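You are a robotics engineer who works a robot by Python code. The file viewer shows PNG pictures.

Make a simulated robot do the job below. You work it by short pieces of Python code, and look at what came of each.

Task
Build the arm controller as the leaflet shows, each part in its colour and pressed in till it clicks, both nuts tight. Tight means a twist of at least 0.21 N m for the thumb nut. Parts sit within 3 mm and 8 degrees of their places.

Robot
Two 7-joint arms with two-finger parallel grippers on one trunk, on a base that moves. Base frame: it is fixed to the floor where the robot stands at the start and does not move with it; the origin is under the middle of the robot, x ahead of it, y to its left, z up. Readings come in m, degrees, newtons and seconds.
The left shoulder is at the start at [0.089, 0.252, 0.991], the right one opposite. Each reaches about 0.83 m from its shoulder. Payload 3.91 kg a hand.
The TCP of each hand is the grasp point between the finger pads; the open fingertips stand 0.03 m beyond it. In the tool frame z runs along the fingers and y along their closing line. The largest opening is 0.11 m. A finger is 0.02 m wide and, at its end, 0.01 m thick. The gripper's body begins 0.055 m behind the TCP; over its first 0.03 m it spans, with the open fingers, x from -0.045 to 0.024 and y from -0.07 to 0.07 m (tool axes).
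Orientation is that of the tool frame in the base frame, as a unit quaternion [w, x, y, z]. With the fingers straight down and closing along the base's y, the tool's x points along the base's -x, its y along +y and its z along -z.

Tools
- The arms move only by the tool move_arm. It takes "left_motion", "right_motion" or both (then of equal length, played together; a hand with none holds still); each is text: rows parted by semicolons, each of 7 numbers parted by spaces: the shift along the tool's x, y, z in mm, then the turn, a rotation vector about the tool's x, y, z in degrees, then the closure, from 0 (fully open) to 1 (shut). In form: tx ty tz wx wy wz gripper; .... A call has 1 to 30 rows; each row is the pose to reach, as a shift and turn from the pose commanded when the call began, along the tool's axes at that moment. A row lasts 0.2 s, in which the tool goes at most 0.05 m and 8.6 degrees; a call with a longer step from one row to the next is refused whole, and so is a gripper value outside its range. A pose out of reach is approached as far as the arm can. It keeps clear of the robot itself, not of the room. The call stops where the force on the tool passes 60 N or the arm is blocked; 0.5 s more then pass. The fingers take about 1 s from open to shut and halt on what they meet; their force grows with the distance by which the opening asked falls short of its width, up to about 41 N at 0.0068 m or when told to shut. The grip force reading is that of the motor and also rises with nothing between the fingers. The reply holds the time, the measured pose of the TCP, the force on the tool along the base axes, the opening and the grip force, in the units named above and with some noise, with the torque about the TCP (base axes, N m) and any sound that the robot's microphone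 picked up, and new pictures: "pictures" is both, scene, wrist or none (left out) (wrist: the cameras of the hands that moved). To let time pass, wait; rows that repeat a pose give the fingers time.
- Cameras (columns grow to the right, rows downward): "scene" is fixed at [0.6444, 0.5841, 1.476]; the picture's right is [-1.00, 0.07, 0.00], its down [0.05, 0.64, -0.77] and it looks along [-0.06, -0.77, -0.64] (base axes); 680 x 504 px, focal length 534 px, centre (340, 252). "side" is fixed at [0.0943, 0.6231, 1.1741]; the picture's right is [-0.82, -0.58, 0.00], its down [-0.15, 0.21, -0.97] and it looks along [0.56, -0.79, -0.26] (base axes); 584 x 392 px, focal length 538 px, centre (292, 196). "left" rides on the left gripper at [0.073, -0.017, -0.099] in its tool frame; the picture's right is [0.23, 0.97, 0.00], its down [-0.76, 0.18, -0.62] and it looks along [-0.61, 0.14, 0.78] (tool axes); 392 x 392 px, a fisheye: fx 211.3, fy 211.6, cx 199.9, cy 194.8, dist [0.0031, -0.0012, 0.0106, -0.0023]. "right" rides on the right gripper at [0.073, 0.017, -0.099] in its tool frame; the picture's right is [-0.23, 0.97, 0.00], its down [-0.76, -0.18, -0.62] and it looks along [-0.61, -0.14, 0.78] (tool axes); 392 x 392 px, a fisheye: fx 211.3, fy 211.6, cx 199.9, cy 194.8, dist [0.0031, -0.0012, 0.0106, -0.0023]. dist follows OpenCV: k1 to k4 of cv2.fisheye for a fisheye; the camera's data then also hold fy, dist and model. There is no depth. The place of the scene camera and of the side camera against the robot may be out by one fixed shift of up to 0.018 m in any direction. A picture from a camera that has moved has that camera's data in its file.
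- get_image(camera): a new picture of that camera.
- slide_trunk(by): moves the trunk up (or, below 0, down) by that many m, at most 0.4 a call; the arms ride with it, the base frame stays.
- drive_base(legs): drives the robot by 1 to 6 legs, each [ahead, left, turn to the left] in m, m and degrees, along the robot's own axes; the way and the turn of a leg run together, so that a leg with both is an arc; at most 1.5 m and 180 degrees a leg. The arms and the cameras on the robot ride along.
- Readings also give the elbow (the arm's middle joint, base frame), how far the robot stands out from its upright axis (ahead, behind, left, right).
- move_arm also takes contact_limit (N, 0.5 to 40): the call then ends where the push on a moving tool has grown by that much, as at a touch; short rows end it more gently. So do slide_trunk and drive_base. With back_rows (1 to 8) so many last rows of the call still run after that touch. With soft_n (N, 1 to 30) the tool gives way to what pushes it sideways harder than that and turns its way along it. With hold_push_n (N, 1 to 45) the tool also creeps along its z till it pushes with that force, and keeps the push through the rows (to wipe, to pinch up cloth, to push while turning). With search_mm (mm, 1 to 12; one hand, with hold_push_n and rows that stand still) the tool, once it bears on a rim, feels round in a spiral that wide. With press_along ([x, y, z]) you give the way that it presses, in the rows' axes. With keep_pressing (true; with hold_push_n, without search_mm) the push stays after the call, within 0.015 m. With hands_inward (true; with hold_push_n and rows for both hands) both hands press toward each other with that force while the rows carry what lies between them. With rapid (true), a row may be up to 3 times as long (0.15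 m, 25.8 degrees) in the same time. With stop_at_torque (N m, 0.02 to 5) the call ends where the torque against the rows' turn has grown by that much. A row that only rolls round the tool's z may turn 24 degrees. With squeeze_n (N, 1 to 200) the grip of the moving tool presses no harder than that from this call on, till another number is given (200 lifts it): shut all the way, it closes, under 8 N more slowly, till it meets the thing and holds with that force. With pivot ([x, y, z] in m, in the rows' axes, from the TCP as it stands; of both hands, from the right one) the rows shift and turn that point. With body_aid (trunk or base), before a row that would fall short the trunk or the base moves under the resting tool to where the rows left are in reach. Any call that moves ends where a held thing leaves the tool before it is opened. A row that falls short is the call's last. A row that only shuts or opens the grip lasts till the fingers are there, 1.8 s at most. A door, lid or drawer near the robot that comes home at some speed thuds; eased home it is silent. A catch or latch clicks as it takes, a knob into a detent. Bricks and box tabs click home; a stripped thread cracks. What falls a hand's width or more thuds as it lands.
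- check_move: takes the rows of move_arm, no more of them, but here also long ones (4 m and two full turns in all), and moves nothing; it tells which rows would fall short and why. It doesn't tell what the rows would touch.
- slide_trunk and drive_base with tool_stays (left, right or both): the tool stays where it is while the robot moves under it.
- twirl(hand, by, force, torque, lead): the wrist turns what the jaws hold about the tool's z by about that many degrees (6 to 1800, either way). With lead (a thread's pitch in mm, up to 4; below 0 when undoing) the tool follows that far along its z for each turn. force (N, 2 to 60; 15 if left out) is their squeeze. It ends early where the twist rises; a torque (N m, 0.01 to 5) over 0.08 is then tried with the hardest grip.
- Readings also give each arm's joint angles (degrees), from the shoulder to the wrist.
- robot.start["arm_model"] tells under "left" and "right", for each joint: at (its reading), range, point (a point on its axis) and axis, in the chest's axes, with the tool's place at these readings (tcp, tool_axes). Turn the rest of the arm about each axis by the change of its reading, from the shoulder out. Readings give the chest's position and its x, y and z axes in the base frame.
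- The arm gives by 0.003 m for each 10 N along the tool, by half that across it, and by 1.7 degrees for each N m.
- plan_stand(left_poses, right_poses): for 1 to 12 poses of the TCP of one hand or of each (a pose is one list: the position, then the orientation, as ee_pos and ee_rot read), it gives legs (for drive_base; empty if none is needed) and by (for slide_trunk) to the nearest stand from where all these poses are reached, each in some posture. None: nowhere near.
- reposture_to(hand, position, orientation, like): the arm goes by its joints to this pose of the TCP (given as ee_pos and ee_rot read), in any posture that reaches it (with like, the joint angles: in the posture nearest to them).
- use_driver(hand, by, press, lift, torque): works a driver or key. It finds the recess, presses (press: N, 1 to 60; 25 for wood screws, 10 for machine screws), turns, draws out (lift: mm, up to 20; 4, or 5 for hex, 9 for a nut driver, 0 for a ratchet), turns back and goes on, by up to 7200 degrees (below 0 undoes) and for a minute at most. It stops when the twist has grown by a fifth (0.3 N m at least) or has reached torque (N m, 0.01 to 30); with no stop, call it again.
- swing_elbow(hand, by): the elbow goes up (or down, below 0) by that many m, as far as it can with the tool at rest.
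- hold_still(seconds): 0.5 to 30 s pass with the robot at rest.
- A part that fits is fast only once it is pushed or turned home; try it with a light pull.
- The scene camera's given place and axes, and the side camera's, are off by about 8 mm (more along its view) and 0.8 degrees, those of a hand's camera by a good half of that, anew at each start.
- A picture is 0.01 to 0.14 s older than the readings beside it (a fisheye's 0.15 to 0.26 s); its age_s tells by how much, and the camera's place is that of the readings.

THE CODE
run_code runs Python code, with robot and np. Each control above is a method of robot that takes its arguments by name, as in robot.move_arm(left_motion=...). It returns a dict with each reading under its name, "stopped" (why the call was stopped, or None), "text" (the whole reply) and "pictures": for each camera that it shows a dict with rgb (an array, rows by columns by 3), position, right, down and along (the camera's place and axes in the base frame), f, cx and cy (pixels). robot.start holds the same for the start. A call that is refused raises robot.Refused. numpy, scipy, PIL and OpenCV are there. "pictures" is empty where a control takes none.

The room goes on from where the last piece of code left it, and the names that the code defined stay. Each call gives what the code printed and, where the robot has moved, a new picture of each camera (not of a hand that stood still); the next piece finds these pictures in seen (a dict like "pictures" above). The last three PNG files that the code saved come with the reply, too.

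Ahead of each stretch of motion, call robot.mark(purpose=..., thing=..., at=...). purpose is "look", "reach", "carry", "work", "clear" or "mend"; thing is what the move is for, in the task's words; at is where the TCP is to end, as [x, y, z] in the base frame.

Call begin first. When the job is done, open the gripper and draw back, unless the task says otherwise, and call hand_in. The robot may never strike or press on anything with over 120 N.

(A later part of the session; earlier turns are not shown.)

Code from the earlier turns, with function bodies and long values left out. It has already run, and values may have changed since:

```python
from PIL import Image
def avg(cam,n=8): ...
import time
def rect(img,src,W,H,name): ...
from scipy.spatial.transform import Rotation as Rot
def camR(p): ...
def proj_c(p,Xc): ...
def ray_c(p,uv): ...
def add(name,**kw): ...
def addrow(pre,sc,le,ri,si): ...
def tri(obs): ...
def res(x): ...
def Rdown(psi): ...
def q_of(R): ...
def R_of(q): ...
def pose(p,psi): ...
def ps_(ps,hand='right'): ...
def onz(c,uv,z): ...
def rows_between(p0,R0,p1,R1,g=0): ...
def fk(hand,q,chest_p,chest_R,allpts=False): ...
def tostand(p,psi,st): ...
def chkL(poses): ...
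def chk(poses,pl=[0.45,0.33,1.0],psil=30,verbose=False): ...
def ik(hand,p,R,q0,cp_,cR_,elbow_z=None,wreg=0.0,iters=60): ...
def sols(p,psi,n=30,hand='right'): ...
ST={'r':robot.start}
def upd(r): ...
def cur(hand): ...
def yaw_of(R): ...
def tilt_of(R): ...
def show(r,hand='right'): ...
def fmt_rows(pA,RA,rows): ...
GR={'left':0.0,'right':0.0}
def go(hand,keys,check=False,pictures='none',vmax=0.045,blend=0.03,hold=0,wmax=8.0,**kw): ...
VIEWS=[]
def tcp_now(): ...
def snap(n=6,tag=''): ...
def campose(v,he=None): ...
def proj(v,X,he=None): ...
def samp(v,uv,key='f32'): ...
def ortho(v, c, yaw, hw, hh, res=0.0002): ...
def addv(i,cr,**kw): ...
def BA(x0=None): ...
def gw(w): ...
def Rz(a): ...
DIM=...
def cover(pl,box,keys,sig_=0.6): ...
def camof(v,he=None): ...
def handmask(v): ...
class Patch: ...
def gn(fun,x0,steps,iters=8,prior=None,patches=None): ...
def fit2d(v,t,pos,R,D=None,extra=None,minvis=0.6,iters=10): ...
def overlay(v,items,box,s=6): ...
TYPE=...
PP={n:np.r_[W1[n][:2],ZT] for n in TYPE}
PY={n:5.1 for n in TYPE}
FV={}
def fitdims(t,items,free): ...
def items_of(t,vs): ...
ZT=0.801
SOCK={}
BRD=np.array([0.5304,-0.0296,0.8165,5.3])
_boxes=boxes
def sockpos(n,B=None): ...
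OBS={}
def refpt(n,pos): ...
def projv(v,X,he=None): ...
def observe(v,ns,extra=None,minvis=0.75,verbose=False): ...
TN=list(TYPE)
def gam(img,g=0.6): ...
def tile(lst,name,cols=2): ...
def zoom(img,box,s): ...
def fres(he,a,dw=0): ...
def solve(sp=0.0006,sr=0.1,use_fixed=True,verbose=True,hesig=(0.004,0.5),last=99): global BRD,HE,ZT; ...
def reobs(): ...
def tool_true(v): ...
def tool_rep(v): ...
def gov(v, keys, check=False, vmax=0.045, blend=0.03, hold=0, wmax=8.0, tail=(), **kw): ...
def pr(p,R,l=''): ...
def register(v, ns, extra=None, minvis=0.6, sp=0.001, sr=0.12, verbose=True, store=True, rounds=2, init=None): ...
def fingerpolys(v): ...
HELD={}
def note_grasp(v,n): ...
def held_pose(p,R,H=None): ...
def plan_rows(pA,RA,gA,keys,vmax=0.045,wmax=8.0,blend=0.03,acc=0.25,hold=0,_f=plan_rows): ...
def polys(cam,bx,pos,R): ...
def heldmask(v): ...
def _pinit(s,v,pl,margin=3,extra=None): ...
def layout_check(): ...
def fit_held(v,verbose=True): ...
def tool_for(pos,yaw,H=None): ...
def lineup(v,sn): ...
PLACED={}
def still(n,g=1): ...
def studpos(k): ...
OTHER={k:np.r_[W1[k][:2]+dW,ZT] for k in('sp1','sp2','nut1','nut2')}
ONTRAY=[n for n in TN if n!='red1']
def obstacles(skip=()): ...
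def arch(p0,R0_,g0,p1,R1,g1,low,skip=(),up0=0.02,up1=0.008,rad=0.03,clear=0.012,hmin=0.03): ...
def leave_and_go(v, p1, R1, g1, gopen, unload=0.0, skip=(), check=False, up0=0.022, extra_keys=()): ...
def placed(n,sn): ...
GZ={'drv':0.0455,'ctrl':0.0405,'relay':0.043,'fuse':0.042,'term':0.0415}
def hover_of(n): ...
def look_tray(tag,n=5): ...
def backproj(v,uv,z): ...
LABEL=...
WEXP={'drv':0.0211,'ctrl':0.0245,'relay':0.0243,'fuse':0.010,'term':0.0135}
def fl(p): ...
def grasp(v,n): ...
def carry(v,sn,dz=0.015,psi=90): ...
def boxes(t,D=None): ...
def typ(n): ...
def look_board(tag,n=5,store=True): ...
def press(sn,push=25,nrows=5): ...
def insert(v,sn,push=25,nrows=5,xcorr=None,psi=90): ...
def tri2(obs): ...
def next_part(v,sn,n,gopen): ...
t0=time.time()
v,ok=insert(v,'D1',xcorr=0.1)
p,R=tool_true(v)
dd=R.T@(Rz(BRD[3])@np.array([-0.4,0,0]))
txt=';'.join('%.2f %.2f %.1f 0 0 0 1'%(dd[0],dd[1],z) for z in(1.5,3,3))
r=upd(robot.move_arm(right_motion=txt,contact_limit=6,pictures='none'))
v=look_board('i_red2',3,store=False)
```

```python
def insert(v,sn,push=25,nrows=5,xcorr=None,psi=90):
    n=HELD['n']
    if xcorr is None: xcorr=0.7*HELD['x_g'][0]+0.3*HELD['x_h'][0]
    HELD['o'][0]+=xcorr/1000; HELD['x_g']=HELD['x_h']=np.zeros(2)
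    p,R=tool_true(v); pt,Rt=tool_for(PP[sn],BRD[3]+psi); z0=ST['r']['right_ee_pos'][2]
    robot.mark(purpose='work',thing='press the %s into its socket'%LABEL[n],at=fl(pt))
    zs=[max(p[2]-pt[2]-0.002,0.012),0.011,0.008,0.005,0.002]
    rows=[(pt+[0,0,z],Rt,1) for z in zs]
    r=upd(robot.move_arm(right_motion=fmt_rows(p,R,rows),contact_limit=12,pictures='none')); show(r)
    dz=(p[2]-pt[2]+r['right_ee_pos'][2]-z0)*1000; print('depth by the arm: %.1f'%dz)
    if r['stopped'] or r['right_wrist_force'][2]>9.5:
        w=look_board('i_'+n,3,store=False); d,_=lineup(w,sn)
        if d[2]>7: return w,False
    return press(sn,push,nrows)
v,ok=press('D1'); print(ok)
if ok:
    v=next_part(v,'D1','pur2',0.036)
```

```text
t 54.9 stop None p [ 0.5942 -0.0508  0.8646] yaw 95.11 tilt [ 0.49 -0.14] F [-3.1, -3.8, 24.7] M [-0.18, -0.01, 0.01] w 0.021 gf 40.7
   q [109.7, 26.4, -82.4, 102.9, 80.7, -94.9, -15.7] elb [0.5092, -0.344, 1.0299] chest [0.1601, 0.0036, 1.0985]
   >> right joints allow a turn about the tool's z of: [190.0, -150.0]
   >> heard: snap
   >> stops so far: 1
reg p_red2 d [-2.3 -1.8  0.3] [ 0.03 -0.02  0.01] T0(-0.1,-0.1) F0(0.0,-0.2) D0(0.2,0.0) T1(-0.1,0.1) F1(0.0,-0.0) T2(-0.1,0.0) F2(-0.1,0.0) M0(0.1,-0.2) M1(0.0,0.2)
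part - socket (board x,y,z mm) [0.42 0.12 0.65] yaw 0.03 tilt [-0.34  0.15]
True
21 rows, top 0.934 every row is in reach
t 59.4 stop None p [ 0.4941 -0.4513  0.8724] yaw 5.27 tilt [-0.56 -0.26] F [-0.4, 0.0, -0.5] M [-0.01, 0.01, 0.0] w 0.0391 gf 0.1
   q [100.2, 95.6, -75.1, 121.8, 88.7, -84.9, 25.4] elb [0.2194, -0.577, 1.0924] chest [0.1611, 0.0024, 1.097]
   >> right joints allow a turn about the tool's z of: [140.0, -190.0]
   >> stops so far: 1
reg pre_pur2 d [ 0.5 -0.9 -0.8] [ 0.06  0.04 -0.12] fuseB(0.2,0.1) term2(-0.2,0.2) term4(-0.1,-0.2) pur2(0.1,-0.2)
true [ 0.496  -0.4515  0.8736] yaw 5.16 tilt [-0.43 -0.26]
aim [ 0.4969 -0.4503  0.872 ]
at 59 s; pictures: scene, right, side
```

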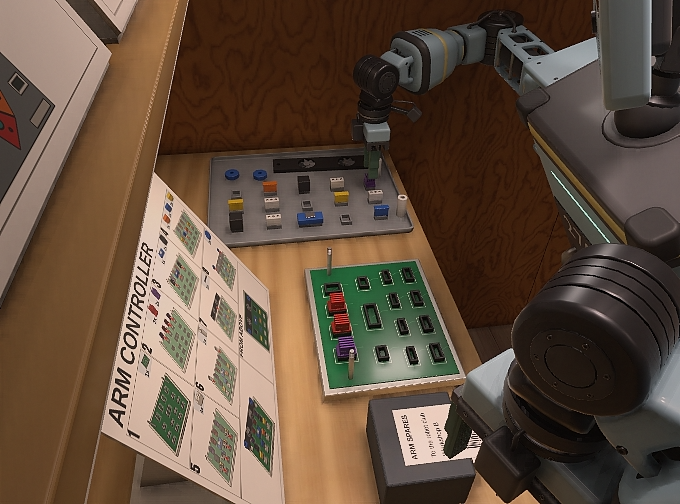

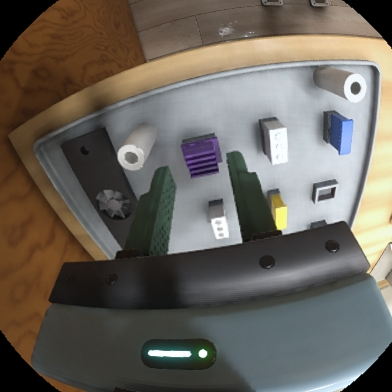

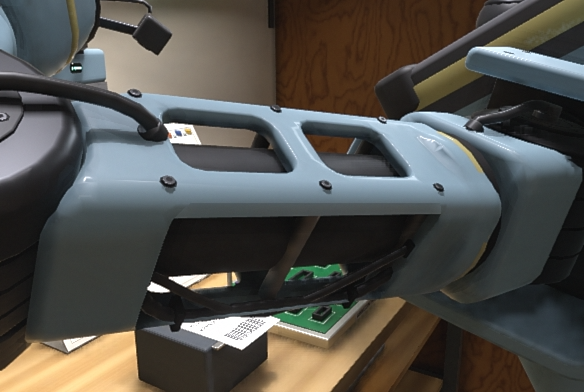

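```python
def circ(v,c,r,n=40):
    a=np.linspace(0,2*np.pi,n); return projv(v,np.c_[c[0]+r*np.cos(a),c[1]+r*np.sin(a),np.full(n,c[2])])
def ring(pos,r,z,n=24):
    a=np.linspace(0,2*np.pi,n,endpoint=False); return np.c_[pos[0]+r*np.cos(a),pos[1]+r*np.sin(a),np.full(n,pos[2]+z)]
def cylpolys(cam,pos,R_,r,H,ri,z0=0):
    intr,t,Rc=cam; a=np.linspace(0,2*np.pi,24,endpoint=False)
    def rg(rr,z): return np.c_[rr*np.cos(a),rr*np.sin(a),np.full(24,z)]@R_.T/1000+pos
    pj=lambda X:proj_c(intr,(X-t)@Rc); B=rg(r,z0);T=rg(r,H); out=[]
    for i in range(24):
        j=(i+1)%24; nrm=R_@np.array([np.cos(a[i]+np.pi/24),np.sin(a[i]+np.pi/24),0])
        if np.dot(t-B[i],nrm)>0: out.append((('s',i//3),pj(np.array([B[i],B[j],T[j],T[i]]))))
    out.append((('top',),pj(T))); out.append((('hole',),pj(rg(ri,H))))
    return out
def fit_cyl(views,pos,r,H,ri,free=(0,1,2,3,4),z0=0):
    x0=np.array([0,0,r,H,ri],float)
    for rep in range(2):
        mk=lambda w,x:cylpolys(camof(w),pos+np.r_[x[:2],0]/1000,np.eye(3),x[2],x[3],x[4],z0)
        Ps=[(w,Patch(w,mk(w,x0),margin=3)) for w in views]; Ps=[(w,P) for w,P in Ps if P.ok and P.vis>0.7]
        def fun(y,rw):
            x=x0.copy(); x[list(free)]=y; return np.concatenate([P.res(mk(w,x),rw) for w,P in Ps])
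        y,e=gn(fun,x0[list(free)],[0.3]*len(free),12); x0[list(free)]=y
    print([w['tag'] for w,P in Ps],x0.round(2),'rms %.1f'%e); return pos+np.r_[x0[:2],0]/1000,x0[2:]
VT={w['tag']:w for w in VIEWS}
SPD={}
for k in('sp1','sp2'):
    OTHER[k][2]=ZT; OTHER[k],SPD[k]=fit_cyl([VT['rep'],VT['hoverA'],VT['pre_pur2']],OTHER[k],9,44,4); print(k,OTHER[k],(Rz(5.15).T@(OTHER[k]-PP['pur2'])*1000).round(1))
Image.fromarray(overlay(v,[cylpolys(camof(v),OTHER[k],np.eye(3),*SPD[k])[-2:] for k in SPD]+[fingerpolys(v)],(50,50,380,240),4)).save('a.png')
```

```text
['rep', 'hoverA', 'pre_pur2'] [-1.05  2.23 10.08 44.86  4.4 ] rms 7.4
sp1 [ 0.4417 -0.3405  0.8023] [-45.2 114.3   0. ]
['rep', 'hoverA', 'pre_pur2'] [-1.37  2.62  9.98 44.83  4.64] rms 8.7
sp2 [ 0.4758 -0.4955  0.8023] [-25.1 -43.1   0. ]
at 59 s; pictures: a.png
```

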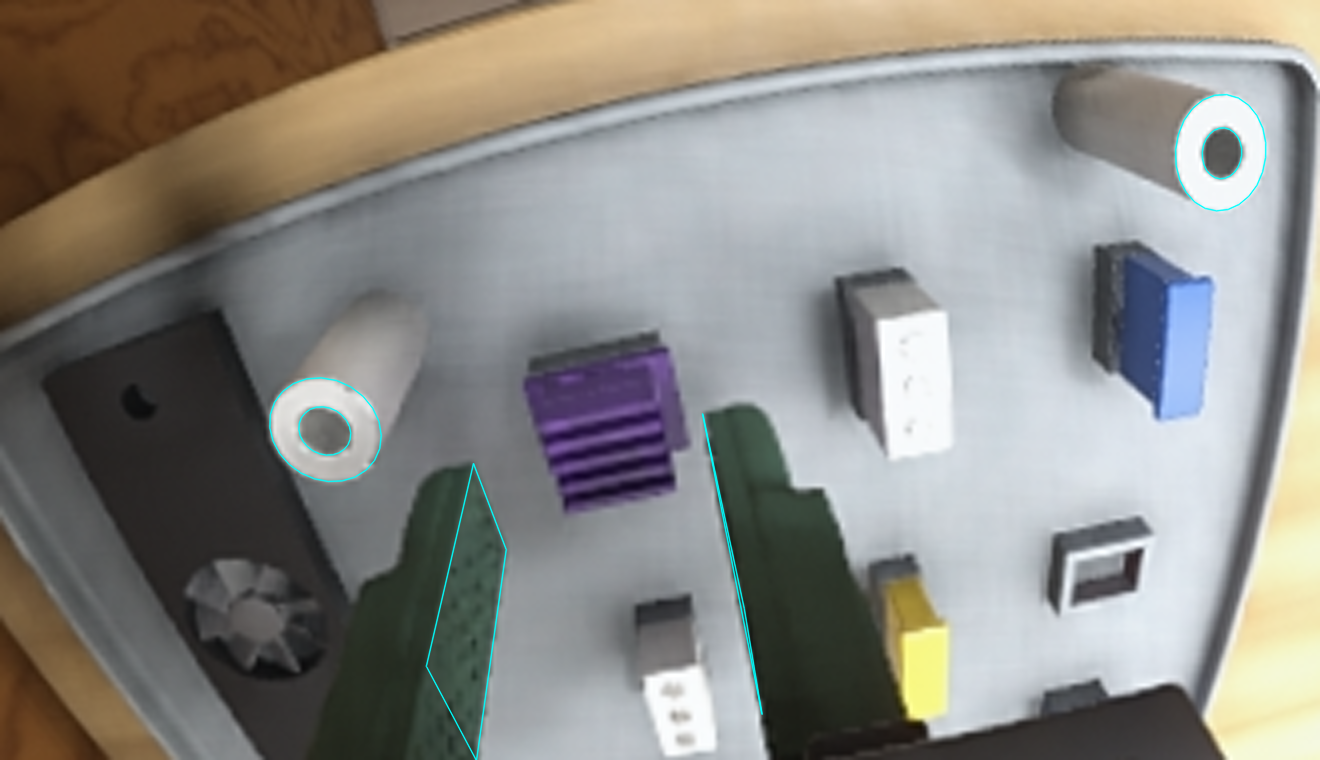

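```python
def grasp(v,n,wopen=None):
    t=TYPE[n]
    if (v['tag'],n) in OBS:
        q=backproj(v,OBS[(v['tag'],n)],refpt(n,PP[n])[2]); print('part shift',((q[:2]-PP[n][:2])*1000).round(2)); PP[n][:2]=q[:2]
    tgt=PP[n]+[0,0,GZ[t]]; p,R=tool_true(v); g=GR['right'] if wopen is None else gw(wopen)
    robot.mark(purpose='reach',thing=LABEL[n],at=fl(tgt))
    mid=np.r_[tgt[:2],p[2]-0.008]
    r=gov(v,[(mid,Rdown(5.15),g),(tgt,Rdown(5.15),g)],vmax=0.022,blend=0.004,hold=1,tail=(1,)); show(r)
    ONTRAY.remove(n); w=snap(5,'g_'+n)
    HELD.clear(); HELD.update(n=n,t=t,o=np.array([0,0,GZ[t]]),pitch=0)
    register(w,ONTRAY+HOLDERS,extra=heldmask(w),sp=0.0015,sr=0.12)
    note_grasp(w,n); x,_=fit_held(w); HELD['x_g']=x
    return w,abs(r['right_width']-WEXP[t])<0.002 and r['stopped'] is None
HOLDERS=[]
v,ok=grasp(v,'pur2',0.035); print(ok)
if ok: v=carry(v,'D0')
```

```text
part shift [ 0.13 -0.08]
t 61.1 stop None p [ 0.495  -0.4493  0.8487] yaw 5.16 tilt [0.11 0.12] F [-0.1, -0.3, 0.3] M [0.01, -0.03, 0.0] w 0.0214 gf 40.8
   q [97.5, 95.2, -77.3, 121.5, 86.3, -79.9, 25.6] elb [0.2207, -0.5783, 1.0913] chest [0.1611, 0.0024, 1.097]
   >> right joints allow a turn about the tool's z of: [140.0, -190.0]
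   >> stops so far: 1
reg g_pur2 d [ 0.5  0.2 -0.4] [ 0.02 -0.    0.05] fuseB(0.1,0.1) fuseY1(0.2,-0.1) term2(-0.2,0.0)
in hand [-0.27 -0.11 46.13] pitch -0.12
held offset (tool x,y mm) [-0.6  -0.48] rms 6.8
True
(18, 'every row is in reach') top 1.028
t 64.9 stop None p [ 0.6011 -0.0998  0.8775] yaw 94.78 tilt [-0.01  0.16] F [-0.6, -0.9, 0.1] M [-0.04, -0.04, -0.01] w 0.0211 gf 40.7
   q [115.3, 34.7, -86.6, 106.5, 85.9, -91.4, -19.1] elb [0.4982, -0.3918, 1.0591] chest [0.1605, 0.004, 1.0976]
   >> right joints allow a turn about the tool's z of: [190.0, -150.0]
   >> stops so far: 1
reg h_pur2 d [-0.9 -1.1 -0.1] [-0.01 -0.02  0.01] T0(-0.1,0.1) F0(0.0,-0.2) T1(-0.0,0.0) F1(0.1,-0.0) T2(-0.1,-0.0) F2(-0.0,-0.0) M0(0.0,0.0) M1(0.0,0.1)
held offset (tool x,y mm) [-0.66  0.51] rms 6.3
part - socket (board x,y,z mm) [ 2.32  0.55 13.41] yaw -0.27 tilt [-0.03 -0.07]
at 65 s; pictures: scene, right, side, a.png
```

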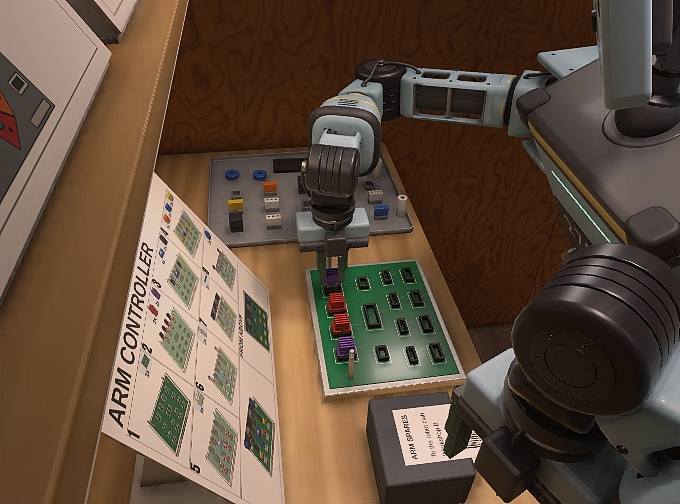

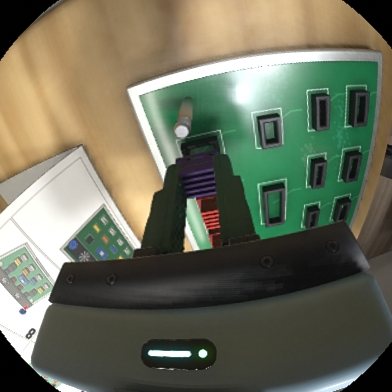

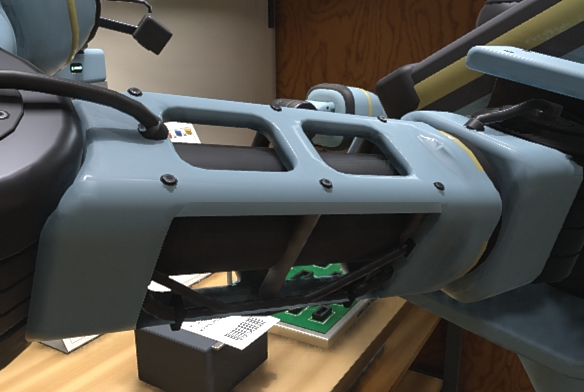

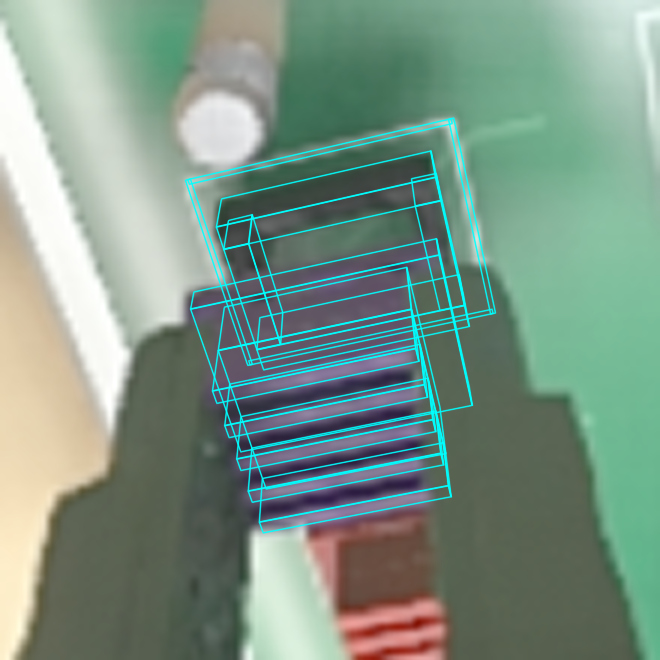

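```python
def arch(p0,R0_,g0,p1,R1,g1,low,skip=(),up0=0.02,up1=0.008,rad=0.028,clear=0.012,hmin=0.03):
    p0=np.array(p0);p1=np.array(p1); ob=obstacles(skip); s=np.linspace(0,1,41)[:,None]; best=None
    for u0 in up0+np.array([0,0.015,0.03,0.045]):
      for u1 in up1+np.array([0,0.015,0.03,0.045,0.06]):
        A=p0+[0,0,u0]; B=p1+[0,0,u1]
        for zc in np.arange(max(A[2],B[2])+hmin*0.7,1.0,0.005):
            C=(1-s)**3*A+3*s*(1-s)**2*np.r_[A[:2],zc]+3*s*s*(1-s)*np.r_[B[:2],zc]+s**3*B
            far=(np.linalg.norm(C[:,:2]-p0[:2],axis=1)>0.004)&(np.linalg.norm(C[:,:2]-p1[:2],axis=1)>0.004)
            if all(not np.any(far&(np.hypot(C[:,0]-x,C[:,1]-y)<rr+rad)&(C[:,2]-low<zt+clear)) for _,x,y,rr,zt in ob):
                cost=u0+u1+np.linalg.norm(np.diff(C,axis=0),axis=1).sum()
                if best is None or cost<best[0]: best=(cost,C)
                break
    C=best[1]
    rv=Rot.from_matrix(R1@R0_.T).as_rotvec(); L=np.r_[0,np.cumsum(np.linalg.norm(np.diff(C,axis=0),axis=1))]; f=np.clip((L/L[-1]-0.03)/0.92,0,1)
    keys=[(c,Rot.from_rotvec(rv*a).as_matrix()@R0_,g0+(g1-g0)*a) for c,a in zip(C,f)]+[(p1,R1,g1)]
    return keys,C[:,2].max()
GZ.update(ctrl=0.038,relay=0.042)
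v,ok=insert(v,'D0'); print(ok)
if ok:
    v=next_part(v,'D0','ctrl',0.036)
```

```text
t 66.2 stop None p [ 0.5993 -0.1011  0.87  ] yaw 95.11 tilt [0.32 0.18] F [2.3, 1.9, 3.1] M [0.11, -0.11, -0.01] w 0.0211 gf 41.8
   q [114.4, 35.1, -87.0, 107.3, 84.8, -90.7, -19.2] elb [0.4951, -0.3922, 1.0577] chest [0.1605, 0.0042, 1.0976]
   >> right joints allow a turn about the tool's z of: [190.0, -150.0]
   >> stops so far: 1
depth by the arm: 5.9
t 67.3 stop None p [ 0.6    -0.1014  0.8638] yaw 95.11 tilt [0.32 0.18] F [1.4, -0.4, 24.7] M [-0.06, 0.08, 0.02] w 0.0211 gf 41.1
   q [113.6, 35.0, -87.1, 106.9, 84.0, -90.2, -19.5] elb [0.4955, -0.3905, 1.0497] chest [0.158, 0.0039, 1.0975]
   >> right joints allow a turn about the tool's z of: [190.0, -150.0]
   >> heard: snap
   >> stops so far: 1
reg p_pur2 d [-1.2 -0.9 -0.3] [ 0.01 -0.03  0.05] T0(-0.1,0.0) F0(0.0,-0.2) T1(-0.0,-0.0) F1(0.0,-0.0) M0(0.1,0.1) M1(0.0,0.1)
part - socket (board x,y,z mm) [ 0.25  0.73 -0.64] yaw 0.15 tilt [-0.32 -0.2 ]
True
21 rows, top 0.928 every row is in reach
t 71.8 stop None p [ 0.6312 -0.319   0.8634] yaw 5.16 tilt [-0.34 -0.13] F [-0.1, 0.1, -0.3] M [-0.01, -0.04, -0.01] w 0.0418 gf 0.0
   q [112.3, 62.2, -84.9, 103.4, 85.8, -89.0, 39.9] elb [0.3949, -0.5161, 1.0629] chest [0.1612, 0.0034, 1.0969]
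   >> right joints allow a turn about the tool's z of: [130.0, -210.0]
   >> stops so far: 1
reg pre_ctrl d [ 0.7 -0.9  0.1] [ 0.06 -0.02 -0.12] fuseY1(-0.1,0.1) term1(-0.1,0.0) term4(0.1,-0.3) rel2(0.1,0.0) ctrl(0.1,0.1)
true [ 0.6324 -0.319   0.8627] yaw 5.06 tilt [-0.25 -0.07]
aim [ 0.6351 -0.3167  0.8617]
at 72 s; pictures: scene, right, side
```

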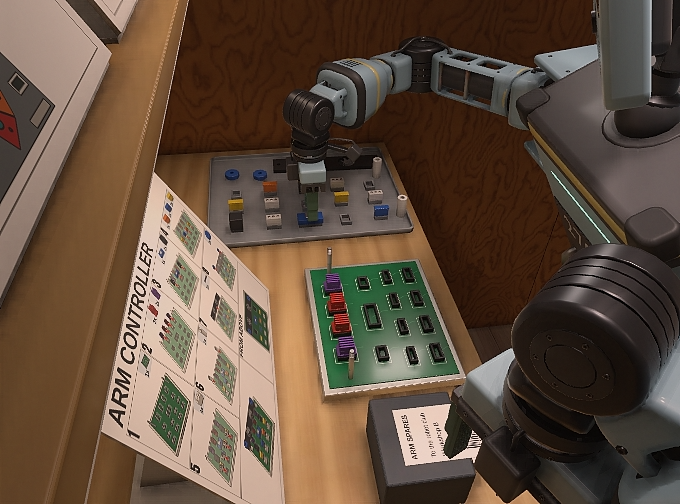

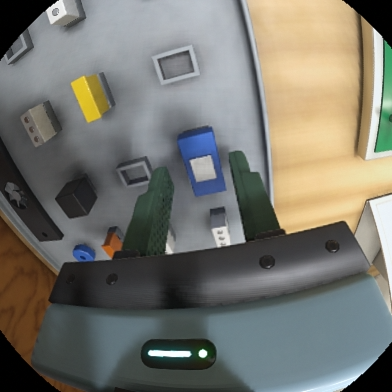

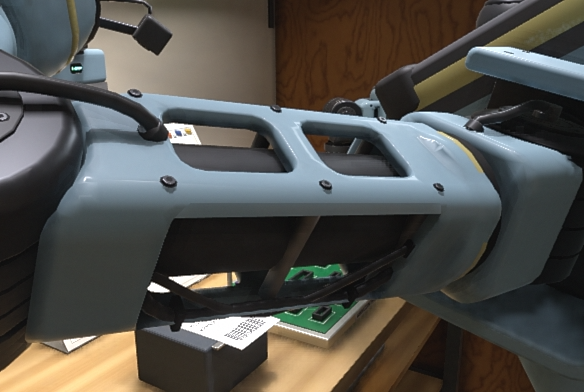

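```python
_boxes3=boxes
def boxes(t,D=None):
    if t.startswith('H_'):
        d=DIM[t[2:]]; w=2.6; return [x[:6]+(10,) for x in _boxes('sock',dict(ix=d['px']-2*w,iy=d['py']-2*w,w=w,h=8.3))]
    return _boxes3(t,D)
def typ(n):
    if n.startswith('H_'): return 'H_'+TYPE[n[2:]]
    return TYPE[n] if n in TYPE else (SOCK[n][2]+'+'+PLACED[n] if n in PLACED else SOCK[n][2])
def refresh_holders():
    HOLDERS[:]=['H_'+n for n in TN if n not in ONTRAY and n!=HELD.get('n')]
    for h in HOLDERS: PP[h]=PP[h[2:]].copy(); PY[h]=PY[h[2:]]
_register=register
def register(v,ns,**kw):
    _register(v,ns,**kw)
    for k in [k for k in OBS if k[1].startswith('H_')]: del OBS[k]
def look_tray(tag,n=5):
    refresh_holders(); v=snap(n,tag); register(v,ONTRAY+HOLDERS,sp=0.0015,sr=0.12); return v
refresh_holders(); register(v,ONTRAY+HOLDERS,sp=0.0015,sr=0.12)
v,ok=grasp(v,'ctrl',0.038); print(ok)
if ok: v=carry(v,'M1')
```

```text
reg pre_ctrl d [ 0.7 -1.1 -0.2] [ 0.04 -0.07 -0.1 ] fuseY1(-0.1,-0.1) term1(0.1,0.0) term4(0.0,-0.5) rel2(0.1,0.0) ctrl(0.3,0.1) H_red1(-0.3,0.5) H_pur1(-0.2,-0.0)
part shift [-0.11 -0.25]
t 73.4 stop None p [ 0.6343 -0.3161  0.8401] yaw 5.16 tilt [-0.34 -0.13] F [0.3, 0.2, 0.6] M [0.0, -0.01, 0.02] w 0.0245 gf 40.6
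   q [109.9, 61.2, -85.6, 102.1, 84.1, -86.6, 39.6] elb [0.3963, -0.5096, 1.0552] chest [0.1613, 0.0034, 1.0969]
   >> right joints allow a turn about the tool's z of: [130.0, -210.0]
   >> stops so far: 1
reg g_ctrl d [ 0.8 -0.  -1.5] [ 0.   -0.06 -0.06] fuseY1(-0.1,-0.2) term4(-0.1,-0.4) rel2(0.1,0.3) H_red1(-0.2,0.4) H_pur1(0.2,-0.1)
in hand [ 0.81  0.29 37.35] pitch 0.36
held offset (tool x,y mm) [-0.    0.47] rms 9.9
True
(18, 'every row is in reach') top 0.934
t 77.1 stop None p [ 0.5369 -0.0297  0.8699] yaw 95.11 tilt [ 0.34 -0.31] F [-0.6, -0.6, -0.3] M [-0.01, 0.0, -0.02] w 0.0245 gf 40.8
   q [114.4, 24.8, -87.2, 112.9, 84.3, -92.7, -3.2] elb [0.5118, -0.3379, 1.0534] chest [0.161, 0.0035, 1.0955]
   >> right joints allow a turn about the tool's z of: [180.0, -160.0]
   >> stops so far: 1
reg h_ctrl d [-1.6 -1.5  0.6] [-0.03  0.02 -0.01] T0(-0.1,-0.0) F0(-0.0,0.0) T1(0.0,0.1) F1(0.0,-0.1) T2(0.0,0.1) F2(-0.0,0.0) T3(0.0,-0.1) M0(0.1,0.1) D1(-0.0,-0.2) D0(-0.2,0.0)
held offset (tool x,y mm) [0.08 0.48] rms 9.1
part - socket (board x,y,z mm) [ 0.64  2.68 15.65] yaw 0.08 tilt [-0.29 -0.13]
at 77 s; pictures: scene, right, side, a.png
```

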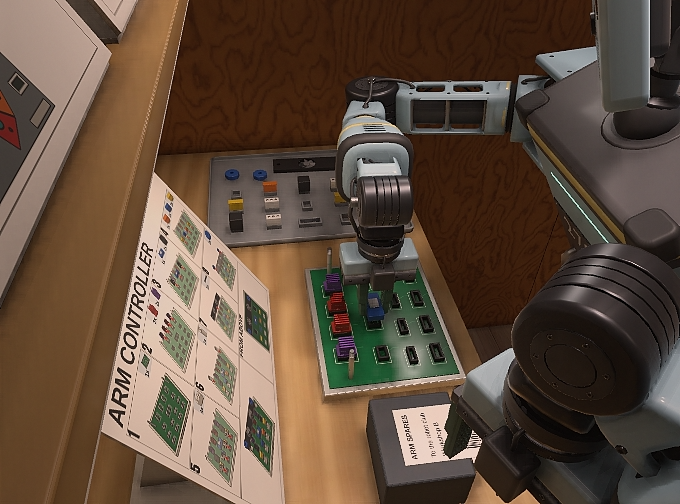

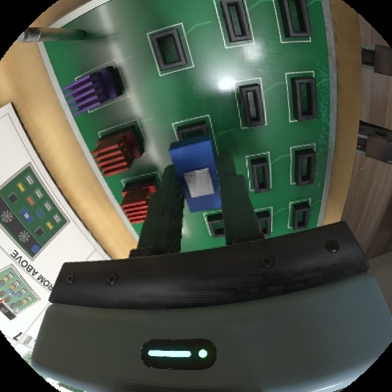

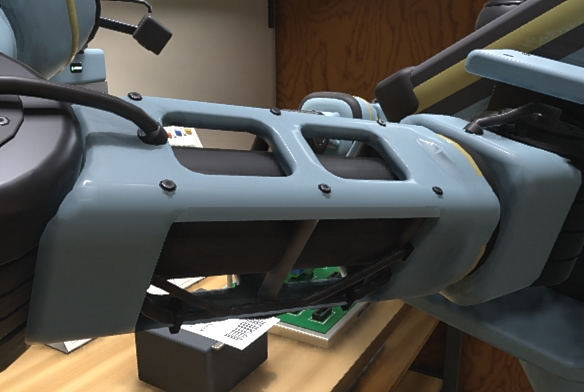

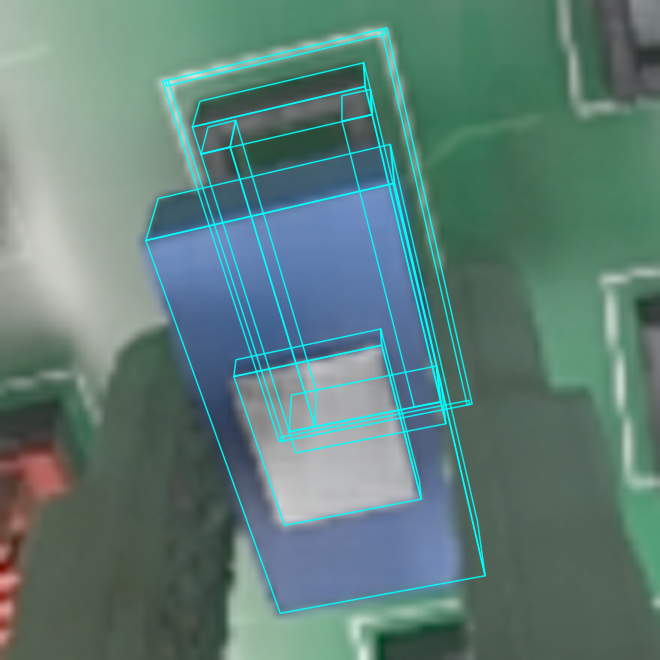

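```python
_ng=note_grasp
def note_grasp(v,n):
    _ng(v,n); HELD['o'][1]=0.00035
HELD['o'][1]=0.0004
v,ok=insert(v,'M1'); print(ok)
if ok:
    v=next_part(v,'M1','rel1',0.036)
```

```text
t 78.6 stop None p [ 0.5363 -0.0325  0.8608] yaw 95.11 tilt [-0.05 -0.73] F [-1.3, -1.0, 10.7] M [-0.03, 0.06, 0.0] w 0.0245 gf 41.2
   q [114.1, 25.1, -88.8, 112.5, 84.0, -91.5, -3.8] elb [0.5154, -0.3366, 1.0518] chest [0.1596, 0.0034, 1.0959]
   >> right joints allow a turn about the tool's z of: [180.0, -160.0]
   >> stops so far: 1
depth by the arm: 6.6
reg i_ctrl d [-1.1 -0.2  1.2] [-0.02  0.03 -0.  ] T0(-0.1,-0.0) F0(0.0,-0.2) T1(0.0,0.1) F1(-0.0,-0.0) T2(0.0,0.1) F2(-0.0,0.0) T3(-0.0,-0.1) M0(0.1,0.1) D1(0.1,-0.2) D0(-0.2,0.0)
part - socket (board x,y,z mm) [-0.13 -0.63  6.02] yaw 0.06 tilt [0.2  0.31]
t 79.7 stop None p [ 0.5368 -0.032   0.8566] yaw 95.11 tilt [ 0.18 -0.48] F [-2.9, -1.1, 25.1] M [0.0, 0.07, -0.01] w 0.0245 gf 41.0
   q [113.5, 25.2, -89.1, 112.5, 83.0, -91.0, -3.9] elb [0.5145, -0.3386, 1.0471] chest [0.1586, 0.0029, 1.0967]
   >> right joints allow a turn about the tool's z of: [180.0, -160.0]
   >> heard: snap
   >> stops so far: 1
reg p_ctrl d [-0.3 -0.5 -0.7] [-0.01  0.07 -0.04] T0(-0.1,-0.1) F0(0.0,-0.1) T1(0.0,0.2) F1(-0.1,-0.1) T2(0.0,0.0) F2(-0.1,0.1) M0(0.1,0.1) D1(0.2,-0.2) D0(-0.1,0.0)
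part - socket (board x,y,z mm) [-0.12 -0.01  0.29] yaw 0.08 tilt [-0.01 -0.02]
True
21 rows, top 0.929 every row is in reach
t 84.4 stop None p [ 0.7832 -0.3061  0.8771] yaw 5.05 tilt [-0.32 -0.47] F [0.2, 0.2, 0.5] M [0.02, 0.02, -0.02] w 0.0418 gf 0.0
   q [116.2, 36.9, -84.6, 57.3, 85.1, -90.8, 19.1] elb [0.4903, -0.4002, 1.0655] chest [0.1604, 0.0054, 1.0971]
   >> right joints allow a turn about the tool's z of: [150.0, -190.0]
   >> stops so far: 1
reg pre_rel1 d [ 1.4 -0.6 -0. ] [-0.05  0.04  0.02] fuseY2(0.1,-0.1) fuseO(-0.0,-0.4) term1(-0.1,0.2) term3(0.1,0.2) rel1(0.3,-0.0) H_red2(-0.4,-0.1) H_pur1(-0.3,0.1)
true [ 0.7834 -0.3069  0.8767] yaw 5.11 tilt [-0.25 -0.6 ]
aim [ 0.7848 -0.3032  0.8756]
at 84 s; pictures: scene, right, side
```

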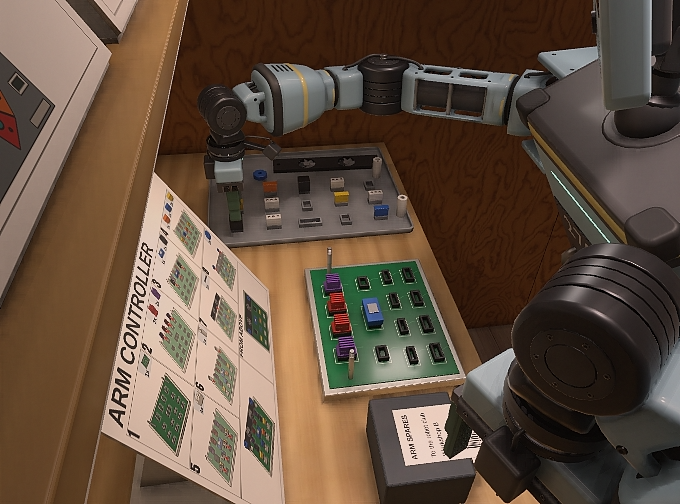

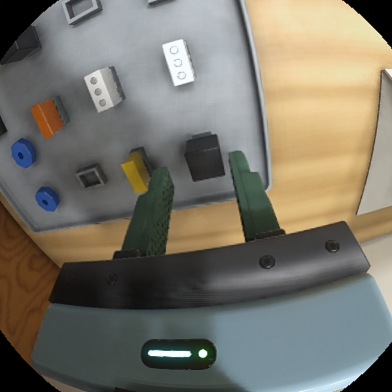

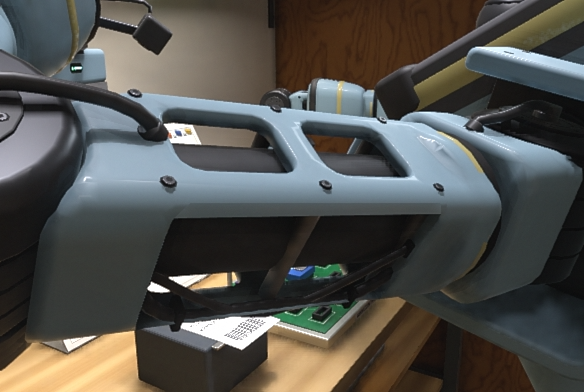

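```python
VT={w['tag']:w for w in VIEWS}
fitdims('relay',[(VT['pre_rel1'],'rel1'),(VT['pre_red2'],'rel1'),(VT['pre_pur1'],'rel2'),(VT['pre_ctrl'],'rel2'),(VT['g_ctrl'],'rel2'),(FV['side'],'rel1')],list(DIM['relay']))
register(v,ONTRAY+HOLDERS,sp=0.0015,sr=0.12)
v,ok=grasp(v,'rel1',0.038); print(ok)
if ok: v=carry(v,'M2')
```

```text
relay {'px': 23.0, 'py': 17.1, 'ph': 9.9, 'bx': 24.8, 'by': 24.9, 'H': 35.2} [5.2 6.7 4.9 4.2 4.3 7.6]
reg pre_rel1 d [ 1.5 -0.6  0.2] [ 0.01  0.03 -0.02] fuseY2(0.2,-0.2) fuseO(-0.0,-0.4) term1(-0.1,0.1) term3(0.2,0.2) rel1(0.3,0.3) H_red2(-0.3,-0.2) H_pur1(-0.3,0.1)
part shift [-0.26 -0.2 ]
t 86.2 stop None p [ 0.7839 -0.3019  0.8443] yaw 4.93 tilt [-0.01  0.23] F [0.3, 0.4, -0.1] M [-0.01, 0.02, -0.01] w 0.0247 gf 41.0
   q [112.9, 36.2, -84.1, 56.2, 84.2, -87.4, 18.7] elb [0.4905, -0.3966, 1.0522] chest [0.1604, 0.0054, 1.0971]
   >> right joints allow a turn about the tool's z of: [150.0, -190.0]
   >> stops so far: 1
reg g_rel1 d [ 0.9 -0.7  0.3] [-0.04 -0.02 -0.16] fuseY2(0.1,-0.1) fuseO(-0.1,-0.2) term1(0.0,0.2) term3(-0.0,0.0) H_red2(-0.2,0.1)
in hand [ 0.88 -0.22 41.44] pitch -0.16
held offset (tool x,y mm) [ 0.37 -0.91] rms 6.0
True
(18, 'every row is in reach') top 0.911
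t 89.9 stop None p [0.5287 0.0489 0.8769] yaw 95.27 tilt [0.15 0.17] F [0.2, 0.7, -0.3] M [0.03, 0.0, -0.01] w 0.0247 gf 40.8
   q [116.1, 11.5, -88.2, 103.3, 85.6, -91.8, 0.3] elb [0.528, -0.2622, 1.0591] chest [0.1614, 0.0031, 1.094]
   >> right joints allow a turn about the tool's z of: [170.0, -170.0]
   >> stops so far: 1
reg h_rel1 d [-1.  -1.1  0.1] [-0.05  0.06  0.08] T2(0.0,0.1) F2(-0.0,0.1) T3(0.0,-0.1) F3(0.1,0.1) D2(0.0,0.1) D3(0.2,-0.3) D1(-0.1,0.1) M1(-0.2,-0.2)
held offset (tool x,y mm) [0.66 0.27] rms 5.7
part - socket (board x,y,z mm) [-1.23  2.08 16.95] yaw 0.32 tilt [-0.13 -0.03]
at 90 s; pictures: scene, right, side, a.png
```

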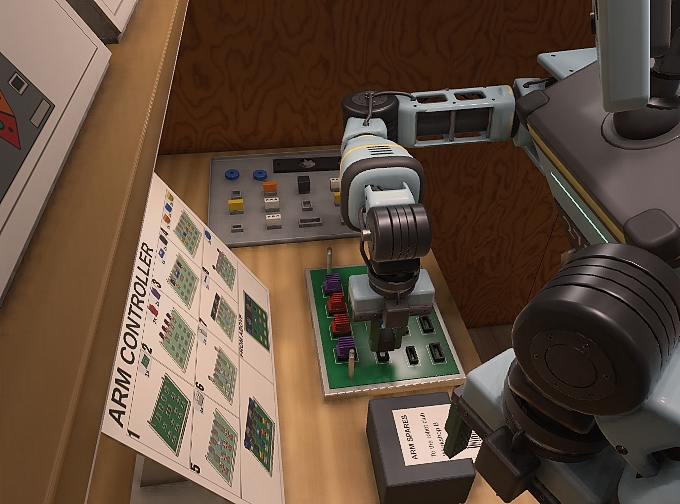

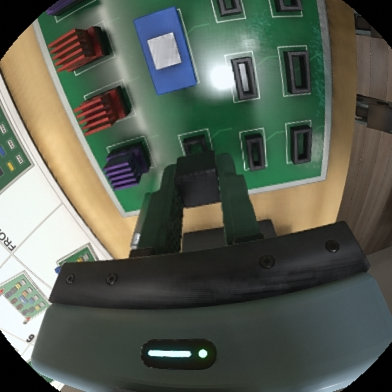

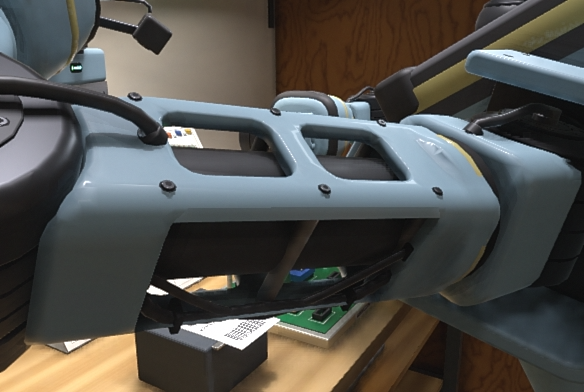

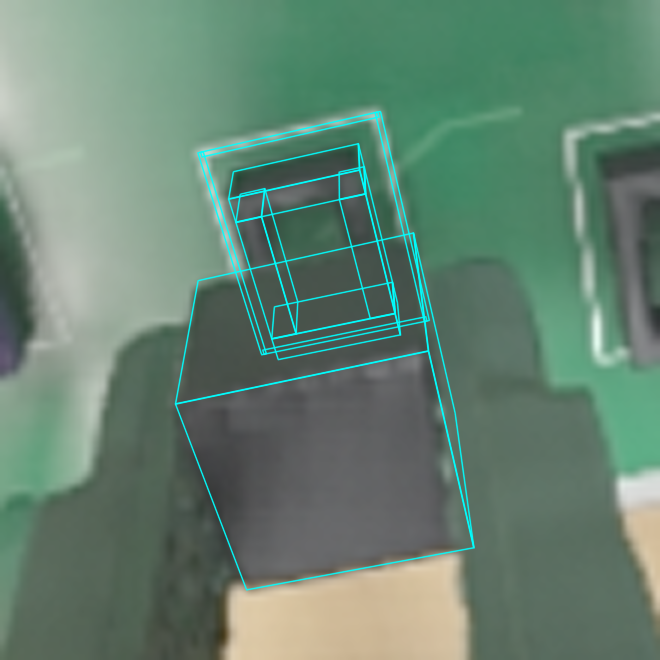

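```python
v,ok=insert(v,'M2'); print(ok)
if ok:
    v=next_part(v,'M2','rel2',0.036)
    v,ok=grasp(v,'rel2',0.038); print(ok)
    if ok: v=carry(v,'M0')
```

```text
t 91.5 stop None p [0.5289 0.046  0.8661] yaw 94.78 tilt [-0.09  0.24] F [-0.8, -2.0, 9.9] M [-0.04, 0.01, -0.01] w 0.0247 gf 41.4
   q [114.9, 11.8, -88.8, 103.0, 84.4, -91.1, 0.3] elb [0.5274, -0.2634, 1.0524] chest [0.1609, 0.0028, 1.0941]
   >> right joints allow a turn about the tool's z of: [180.0, -170.0]
   >> stops so far: 1
depth by the arm: 6.2
reg i_rel1 d [-1.  -0.8  1. ] [-0.04  0.04 -0.01] T2(-0.1,0.1) F2(-0.0,0.2) T3(-0.0,-0.0) F3(0.1,0.1) D2(0.0,0.1) D3(0.3,-0.1) D1(-0.1,-0.1) M1(-0.2,-0.2)
part - socket (board x,y,z mm) [-0.09  0.04  5.63] yaw -0.16 tilt [-0.07  0.  ]
t 92.7 stop None p [0.5302 0.046  0.8603] yaw 94.78 tilt [-0.08  0.08] F [-1.7, -3.3, 25.2] M [-0.18, 0.03, 0.04] w 0.0247 gf 41.2
   q [114.3, 11.8, -89.2, 102.8, 83.8, -90.8, 0.1] elb [0.5296, -0.2639, 1.045] chest [0.1599, 0.0034, 1.0956]
   >> right joints allow a turn about the tool's z of: [180.0, -170.0]
   >> heard: snap
   >> stops so far: 1
reg p_rel1 d [ 0.2 -0.8 -0.5] [-0.03  0.05  0.04] T2(-0.1,0.1) F2(-0.1,0.1) T3(0.1,-0.0) F3(0.1,0.2) D2(0.2,0.0) D3(0.2,-0.1) D1(-0.1,-0.1) M1(-0.3,-0.1)
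part - socket (board x,y,z mm) [-0.1  -0.25  0.05] yaw -0.21 tilt [0.06 0.01]
True
21 rows, top 0.926 every row is in reach
t 97.4 stop None p [ 0.6442 -0.4358  0.8777] yaw 5.16 tilt [-0.01  0.11] F [0.3, 0.3, -0.4] M [-0.02, 0.0, -0.04] w 0.042 gf 0.0
   q [113.7, 70.8, -84.1, 92.2, 87.7, -89.3, 20.1] elb [0.3531, -0.5433, 1.0697] chest [0.1614, 0.0044, 1.0966]
   >> right joints allow a turn about the tool's z of: [150.0, -190.0]
   >> stops so far: 1
reg pre_rel2 d [ 1.  -0.7  1. ] [ 0.01 -0.01 -0.08] fuseY1(-0.5,0.0) fuseO(-0.2,-0.0) term1(-0.2,0.2) term4(0.1,-0.1) rel2(0.4,0.3) H_ctrl(-0.1,-0.1) H_red1(0.2,-0.1) H_pur1(0.2,-0.1)
true [ 0.6456 -0.4377  0.8787] yaw 5.17 tilt [0.16 0.1 ]
aim [ 0.6464 -0.4367  0.8765]
part shift [-0.29 -0.26]
t 99.2 stop None p [ 0.644  -0.4354  0.8423] yaw 5.27 tilt [-0.46  0.09] F [-0.6, 0.4, 0.5] M [-0.01, -0.02, 0.01] w 0.025 gf 40.5
   q [109.8, 70.1, -84.8, 91.0, 86.4, -85.3, 19.8] elb [0.3563, -0.5378, 1.0615] chest [0.1613, 0.0044, 1.0965]
   >> right joints allow a turn about the tool's z of: [150.0, -190.0]
   >> stops so far: 1
reg g_rel2 d [ 0.5 -0.5 -0.1] [ 0.1  -0.03  0.01] fuseY1(-0.6,-0.1) term1(0.0,0.1) term4(0.1,0.0) H_ctrl(-0.2,-0.1) H_red1(0.4,0.2) H_pur1(0.3,-0.1)
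in hand [-1.35  0.57 39.84] pitch 0.33
held offset (tool x,y mm) [ 0.49 -0.54] rms 6.0
True
(18, 'every row is in reach') top 0.895
t 103.0 stop None p [ 0.5462 -0.1117  0.8714] yaw 94.94 tilt [ 0.1 -0.4] F [0.2, -1.0, 0.1] M [-0.02, 0.03, -0.05] w 0.0249 gf 41.7
   q [112.7, 38.9, -85.8, 119.1, 84.1, -92.7, -11.1] elb [0.4844, -0.411, 1.051] chest [0.1597, 0.0039, 1.0996]
   >> right joints allow a turn about the tool's z of: [180.0, -160.0]
   >> stops so far: 1
reg h_rel2 d [-0.1 -0.8 -1.4] [-0.    0.06 -0.04] T0(-0.0,0.1) F0(-0.1,-0.1) T1(0.0,0.2) D0(0.1,-0.1)
held offset (tool x,y mm) [0.3  0.65] rms 5.9
part - socket (board x,y,z mm) [ 1.9   1.78 13.23] yaw -0.16 tilt [-0.03  0.1 ]
at 103 s; pictures: scene, right, side, a.png
```

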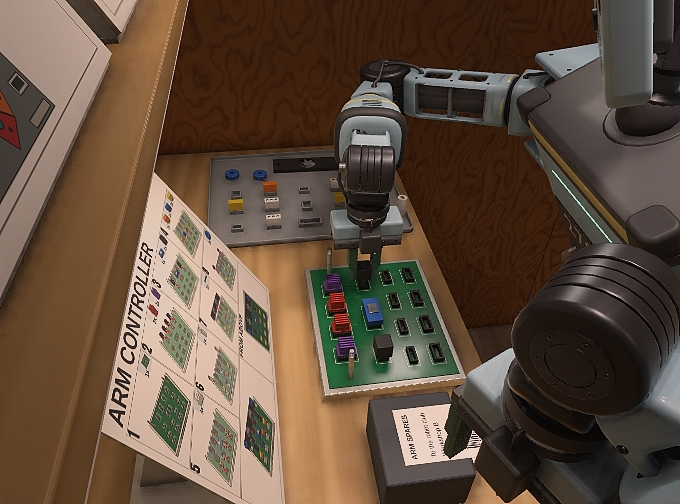

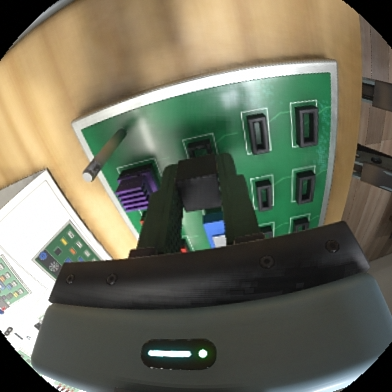

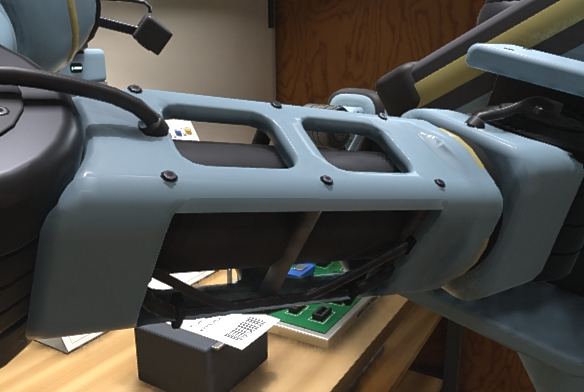

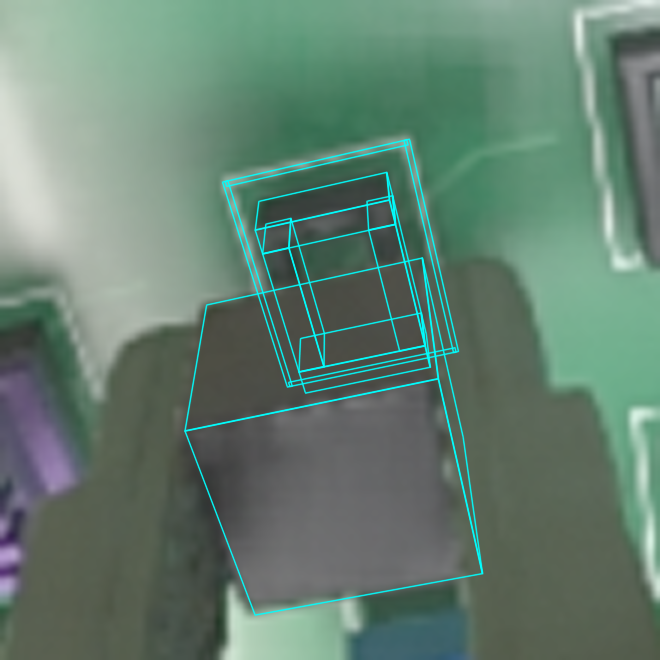

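```python
v,ok=insert(v,'M0'); print(ok)
if ok:
    v=next_part(v,'M0','fuseY2',0.035)
    VT={w['tag']:w for w in VIEWS}
    fitdims('fuse',[(VT['pre_fuseY2'],'fuseY2'),(VT['pre_fuseY2'],'fuseO'),(VT['pre_rel1'],'fuseO'),(VT['g_red2'],'fuseY2'),(VT['pre_red2'],'fuseY2'),(VT['pre_ctrl'],'fuseY1'),(VT['g_ctrl'],'fuseY1'),(VT['g_pur2'],'fuseB'),(VT['pre_pur2'],'fuseB'),(VT['g_red1'],'fuseY1'),(VT['g_rel2'],'fuseY1')],list(DIM['fuse']))
    register(v,ONTRAY+HOLDERS,sp=0.0015,sr=0.12)
    tile([zoom(gam(VT['g_pur2']['f32'],0.7),(310,115,380,185),8),zoom(gam(VT['g_ctrl']['f32'],0.7),(45,70,115,140),8),zoom(gam(v['f32'],0.7),(165,115,235,185),8),zoom(gam(VT['g_rel1']['f32'],0.7),(5,105,75,175),8)],'b.png')
```

```text
t 104.5 stop None p [ 0.5453 -0.1139  0.8649] yaw 94.94 tilt [ 0.1 -0.4] F [-0.5, -0.5, 3.5] M [-0.04, 0.0, 0.01] w 0.0249 gf 41.0
   q [113.5, 39.4, -87.4, 119.7, 83.9, -91.4, -10.8] elb [0.4823, -0.4147, 1.0481] chest [0.1609, 0.0038, 1.0959]
   >> right joints allow a turn about the tool's z of: [180.0, -160.0]
   >> stops so far: 1
depth by the arm: 6.7
t 105.7 stop None p [ 0.544  -0.1155  0.8586] yaw 94.94 tilt [ 0.34 -0.31] F [-2.0, -4.0, 23.7] M [-0.09, 0.17, 0.01] w 0.0249 gf 40.8
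   q [112.6, 39.4, -87.7, 119.5, 82.8, -91.0, -11.0] elb [0.4797, -0.414, 1.0466] chest [0.1595, 0.0035, 1.0968]
   >> right joints allow a turn about the tool's z of: [180.0, -160.0]
   >> heard: snap
   >> stops so far: 1
reg p_rel2 d [-0.4 -1.  -0.6] [ 0.    0.03 -0.  ] T0(-0.0,0.0) F0(-0.0,-0.1) T1(0.0,0.1) D0(0.0,-0.0)
part - socket (board x,y,z mm) [-0.09  0.15 -0.45] yaw -0.12 tilt [-0.24  0.03]
True
21 rows, top 0.935 every row is in reach
t 110.4 stop None p [ 0.7897 -0.3639  0.8728] yaw 5.39 tilt [ 0.12 -0.11] F [-0.1, -0.1, 0.1] M [0.01, -0.02, 0.03] w 0.0283 gf 0.1
   q [115.9, 39.0, -84.4, 50.0, 85.4, -89.6, 9.4] elb [0.4822, -0.4143, 1.0653] chest [0.1609, 0.0035, 1.0976]
   >> right joints allow a turn about the tool's z of: [160.0, -180.0]
   >> stops so far: 1
reg pre_fuseY2 d [ 2.1 -1.  -0.3] [-0.12 -0.05 -0.08] fuseY2(0.3,-0.1) fuseO(-0.0,-0.1) term1(-0.0,0.0) term3(0.2,0.2) H_rel1(-0.1,-0.1) H_red2(-0.4,0.1)
true [ 0.7911 -0.3648  0.8719] yaw 5.38 tilt [ 0.14 -0.1 ]
aim [ 0.7905 -0.3634  0.871 ]
fuse {'px': 27.2, 'py': 12.5, 'ph': 9.4, 'bx': 28.2, 'by': 7.8, 'cx': 29.9, 'cy': 10.6, 'ch': 1.8, 'H': 30.4} [8.6 5.2 4.6 7.7 7.5 6.4 6.4 7.4 7.  5.8 9.1]
reg pre_fuseY2 d [ 2.2 -1.1  0.1] [-0.12 -0.02 -0.07] fuseY2(0.2,0.1) fuseO(-0.1,-0.0) term1(-0.1,0.0) term3(0.3,0.1) H_rel1(-0.2,-0.1) H_red2(-0.3,-0.0)
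at 110 s; pictures: scene, right, side, b.png
```

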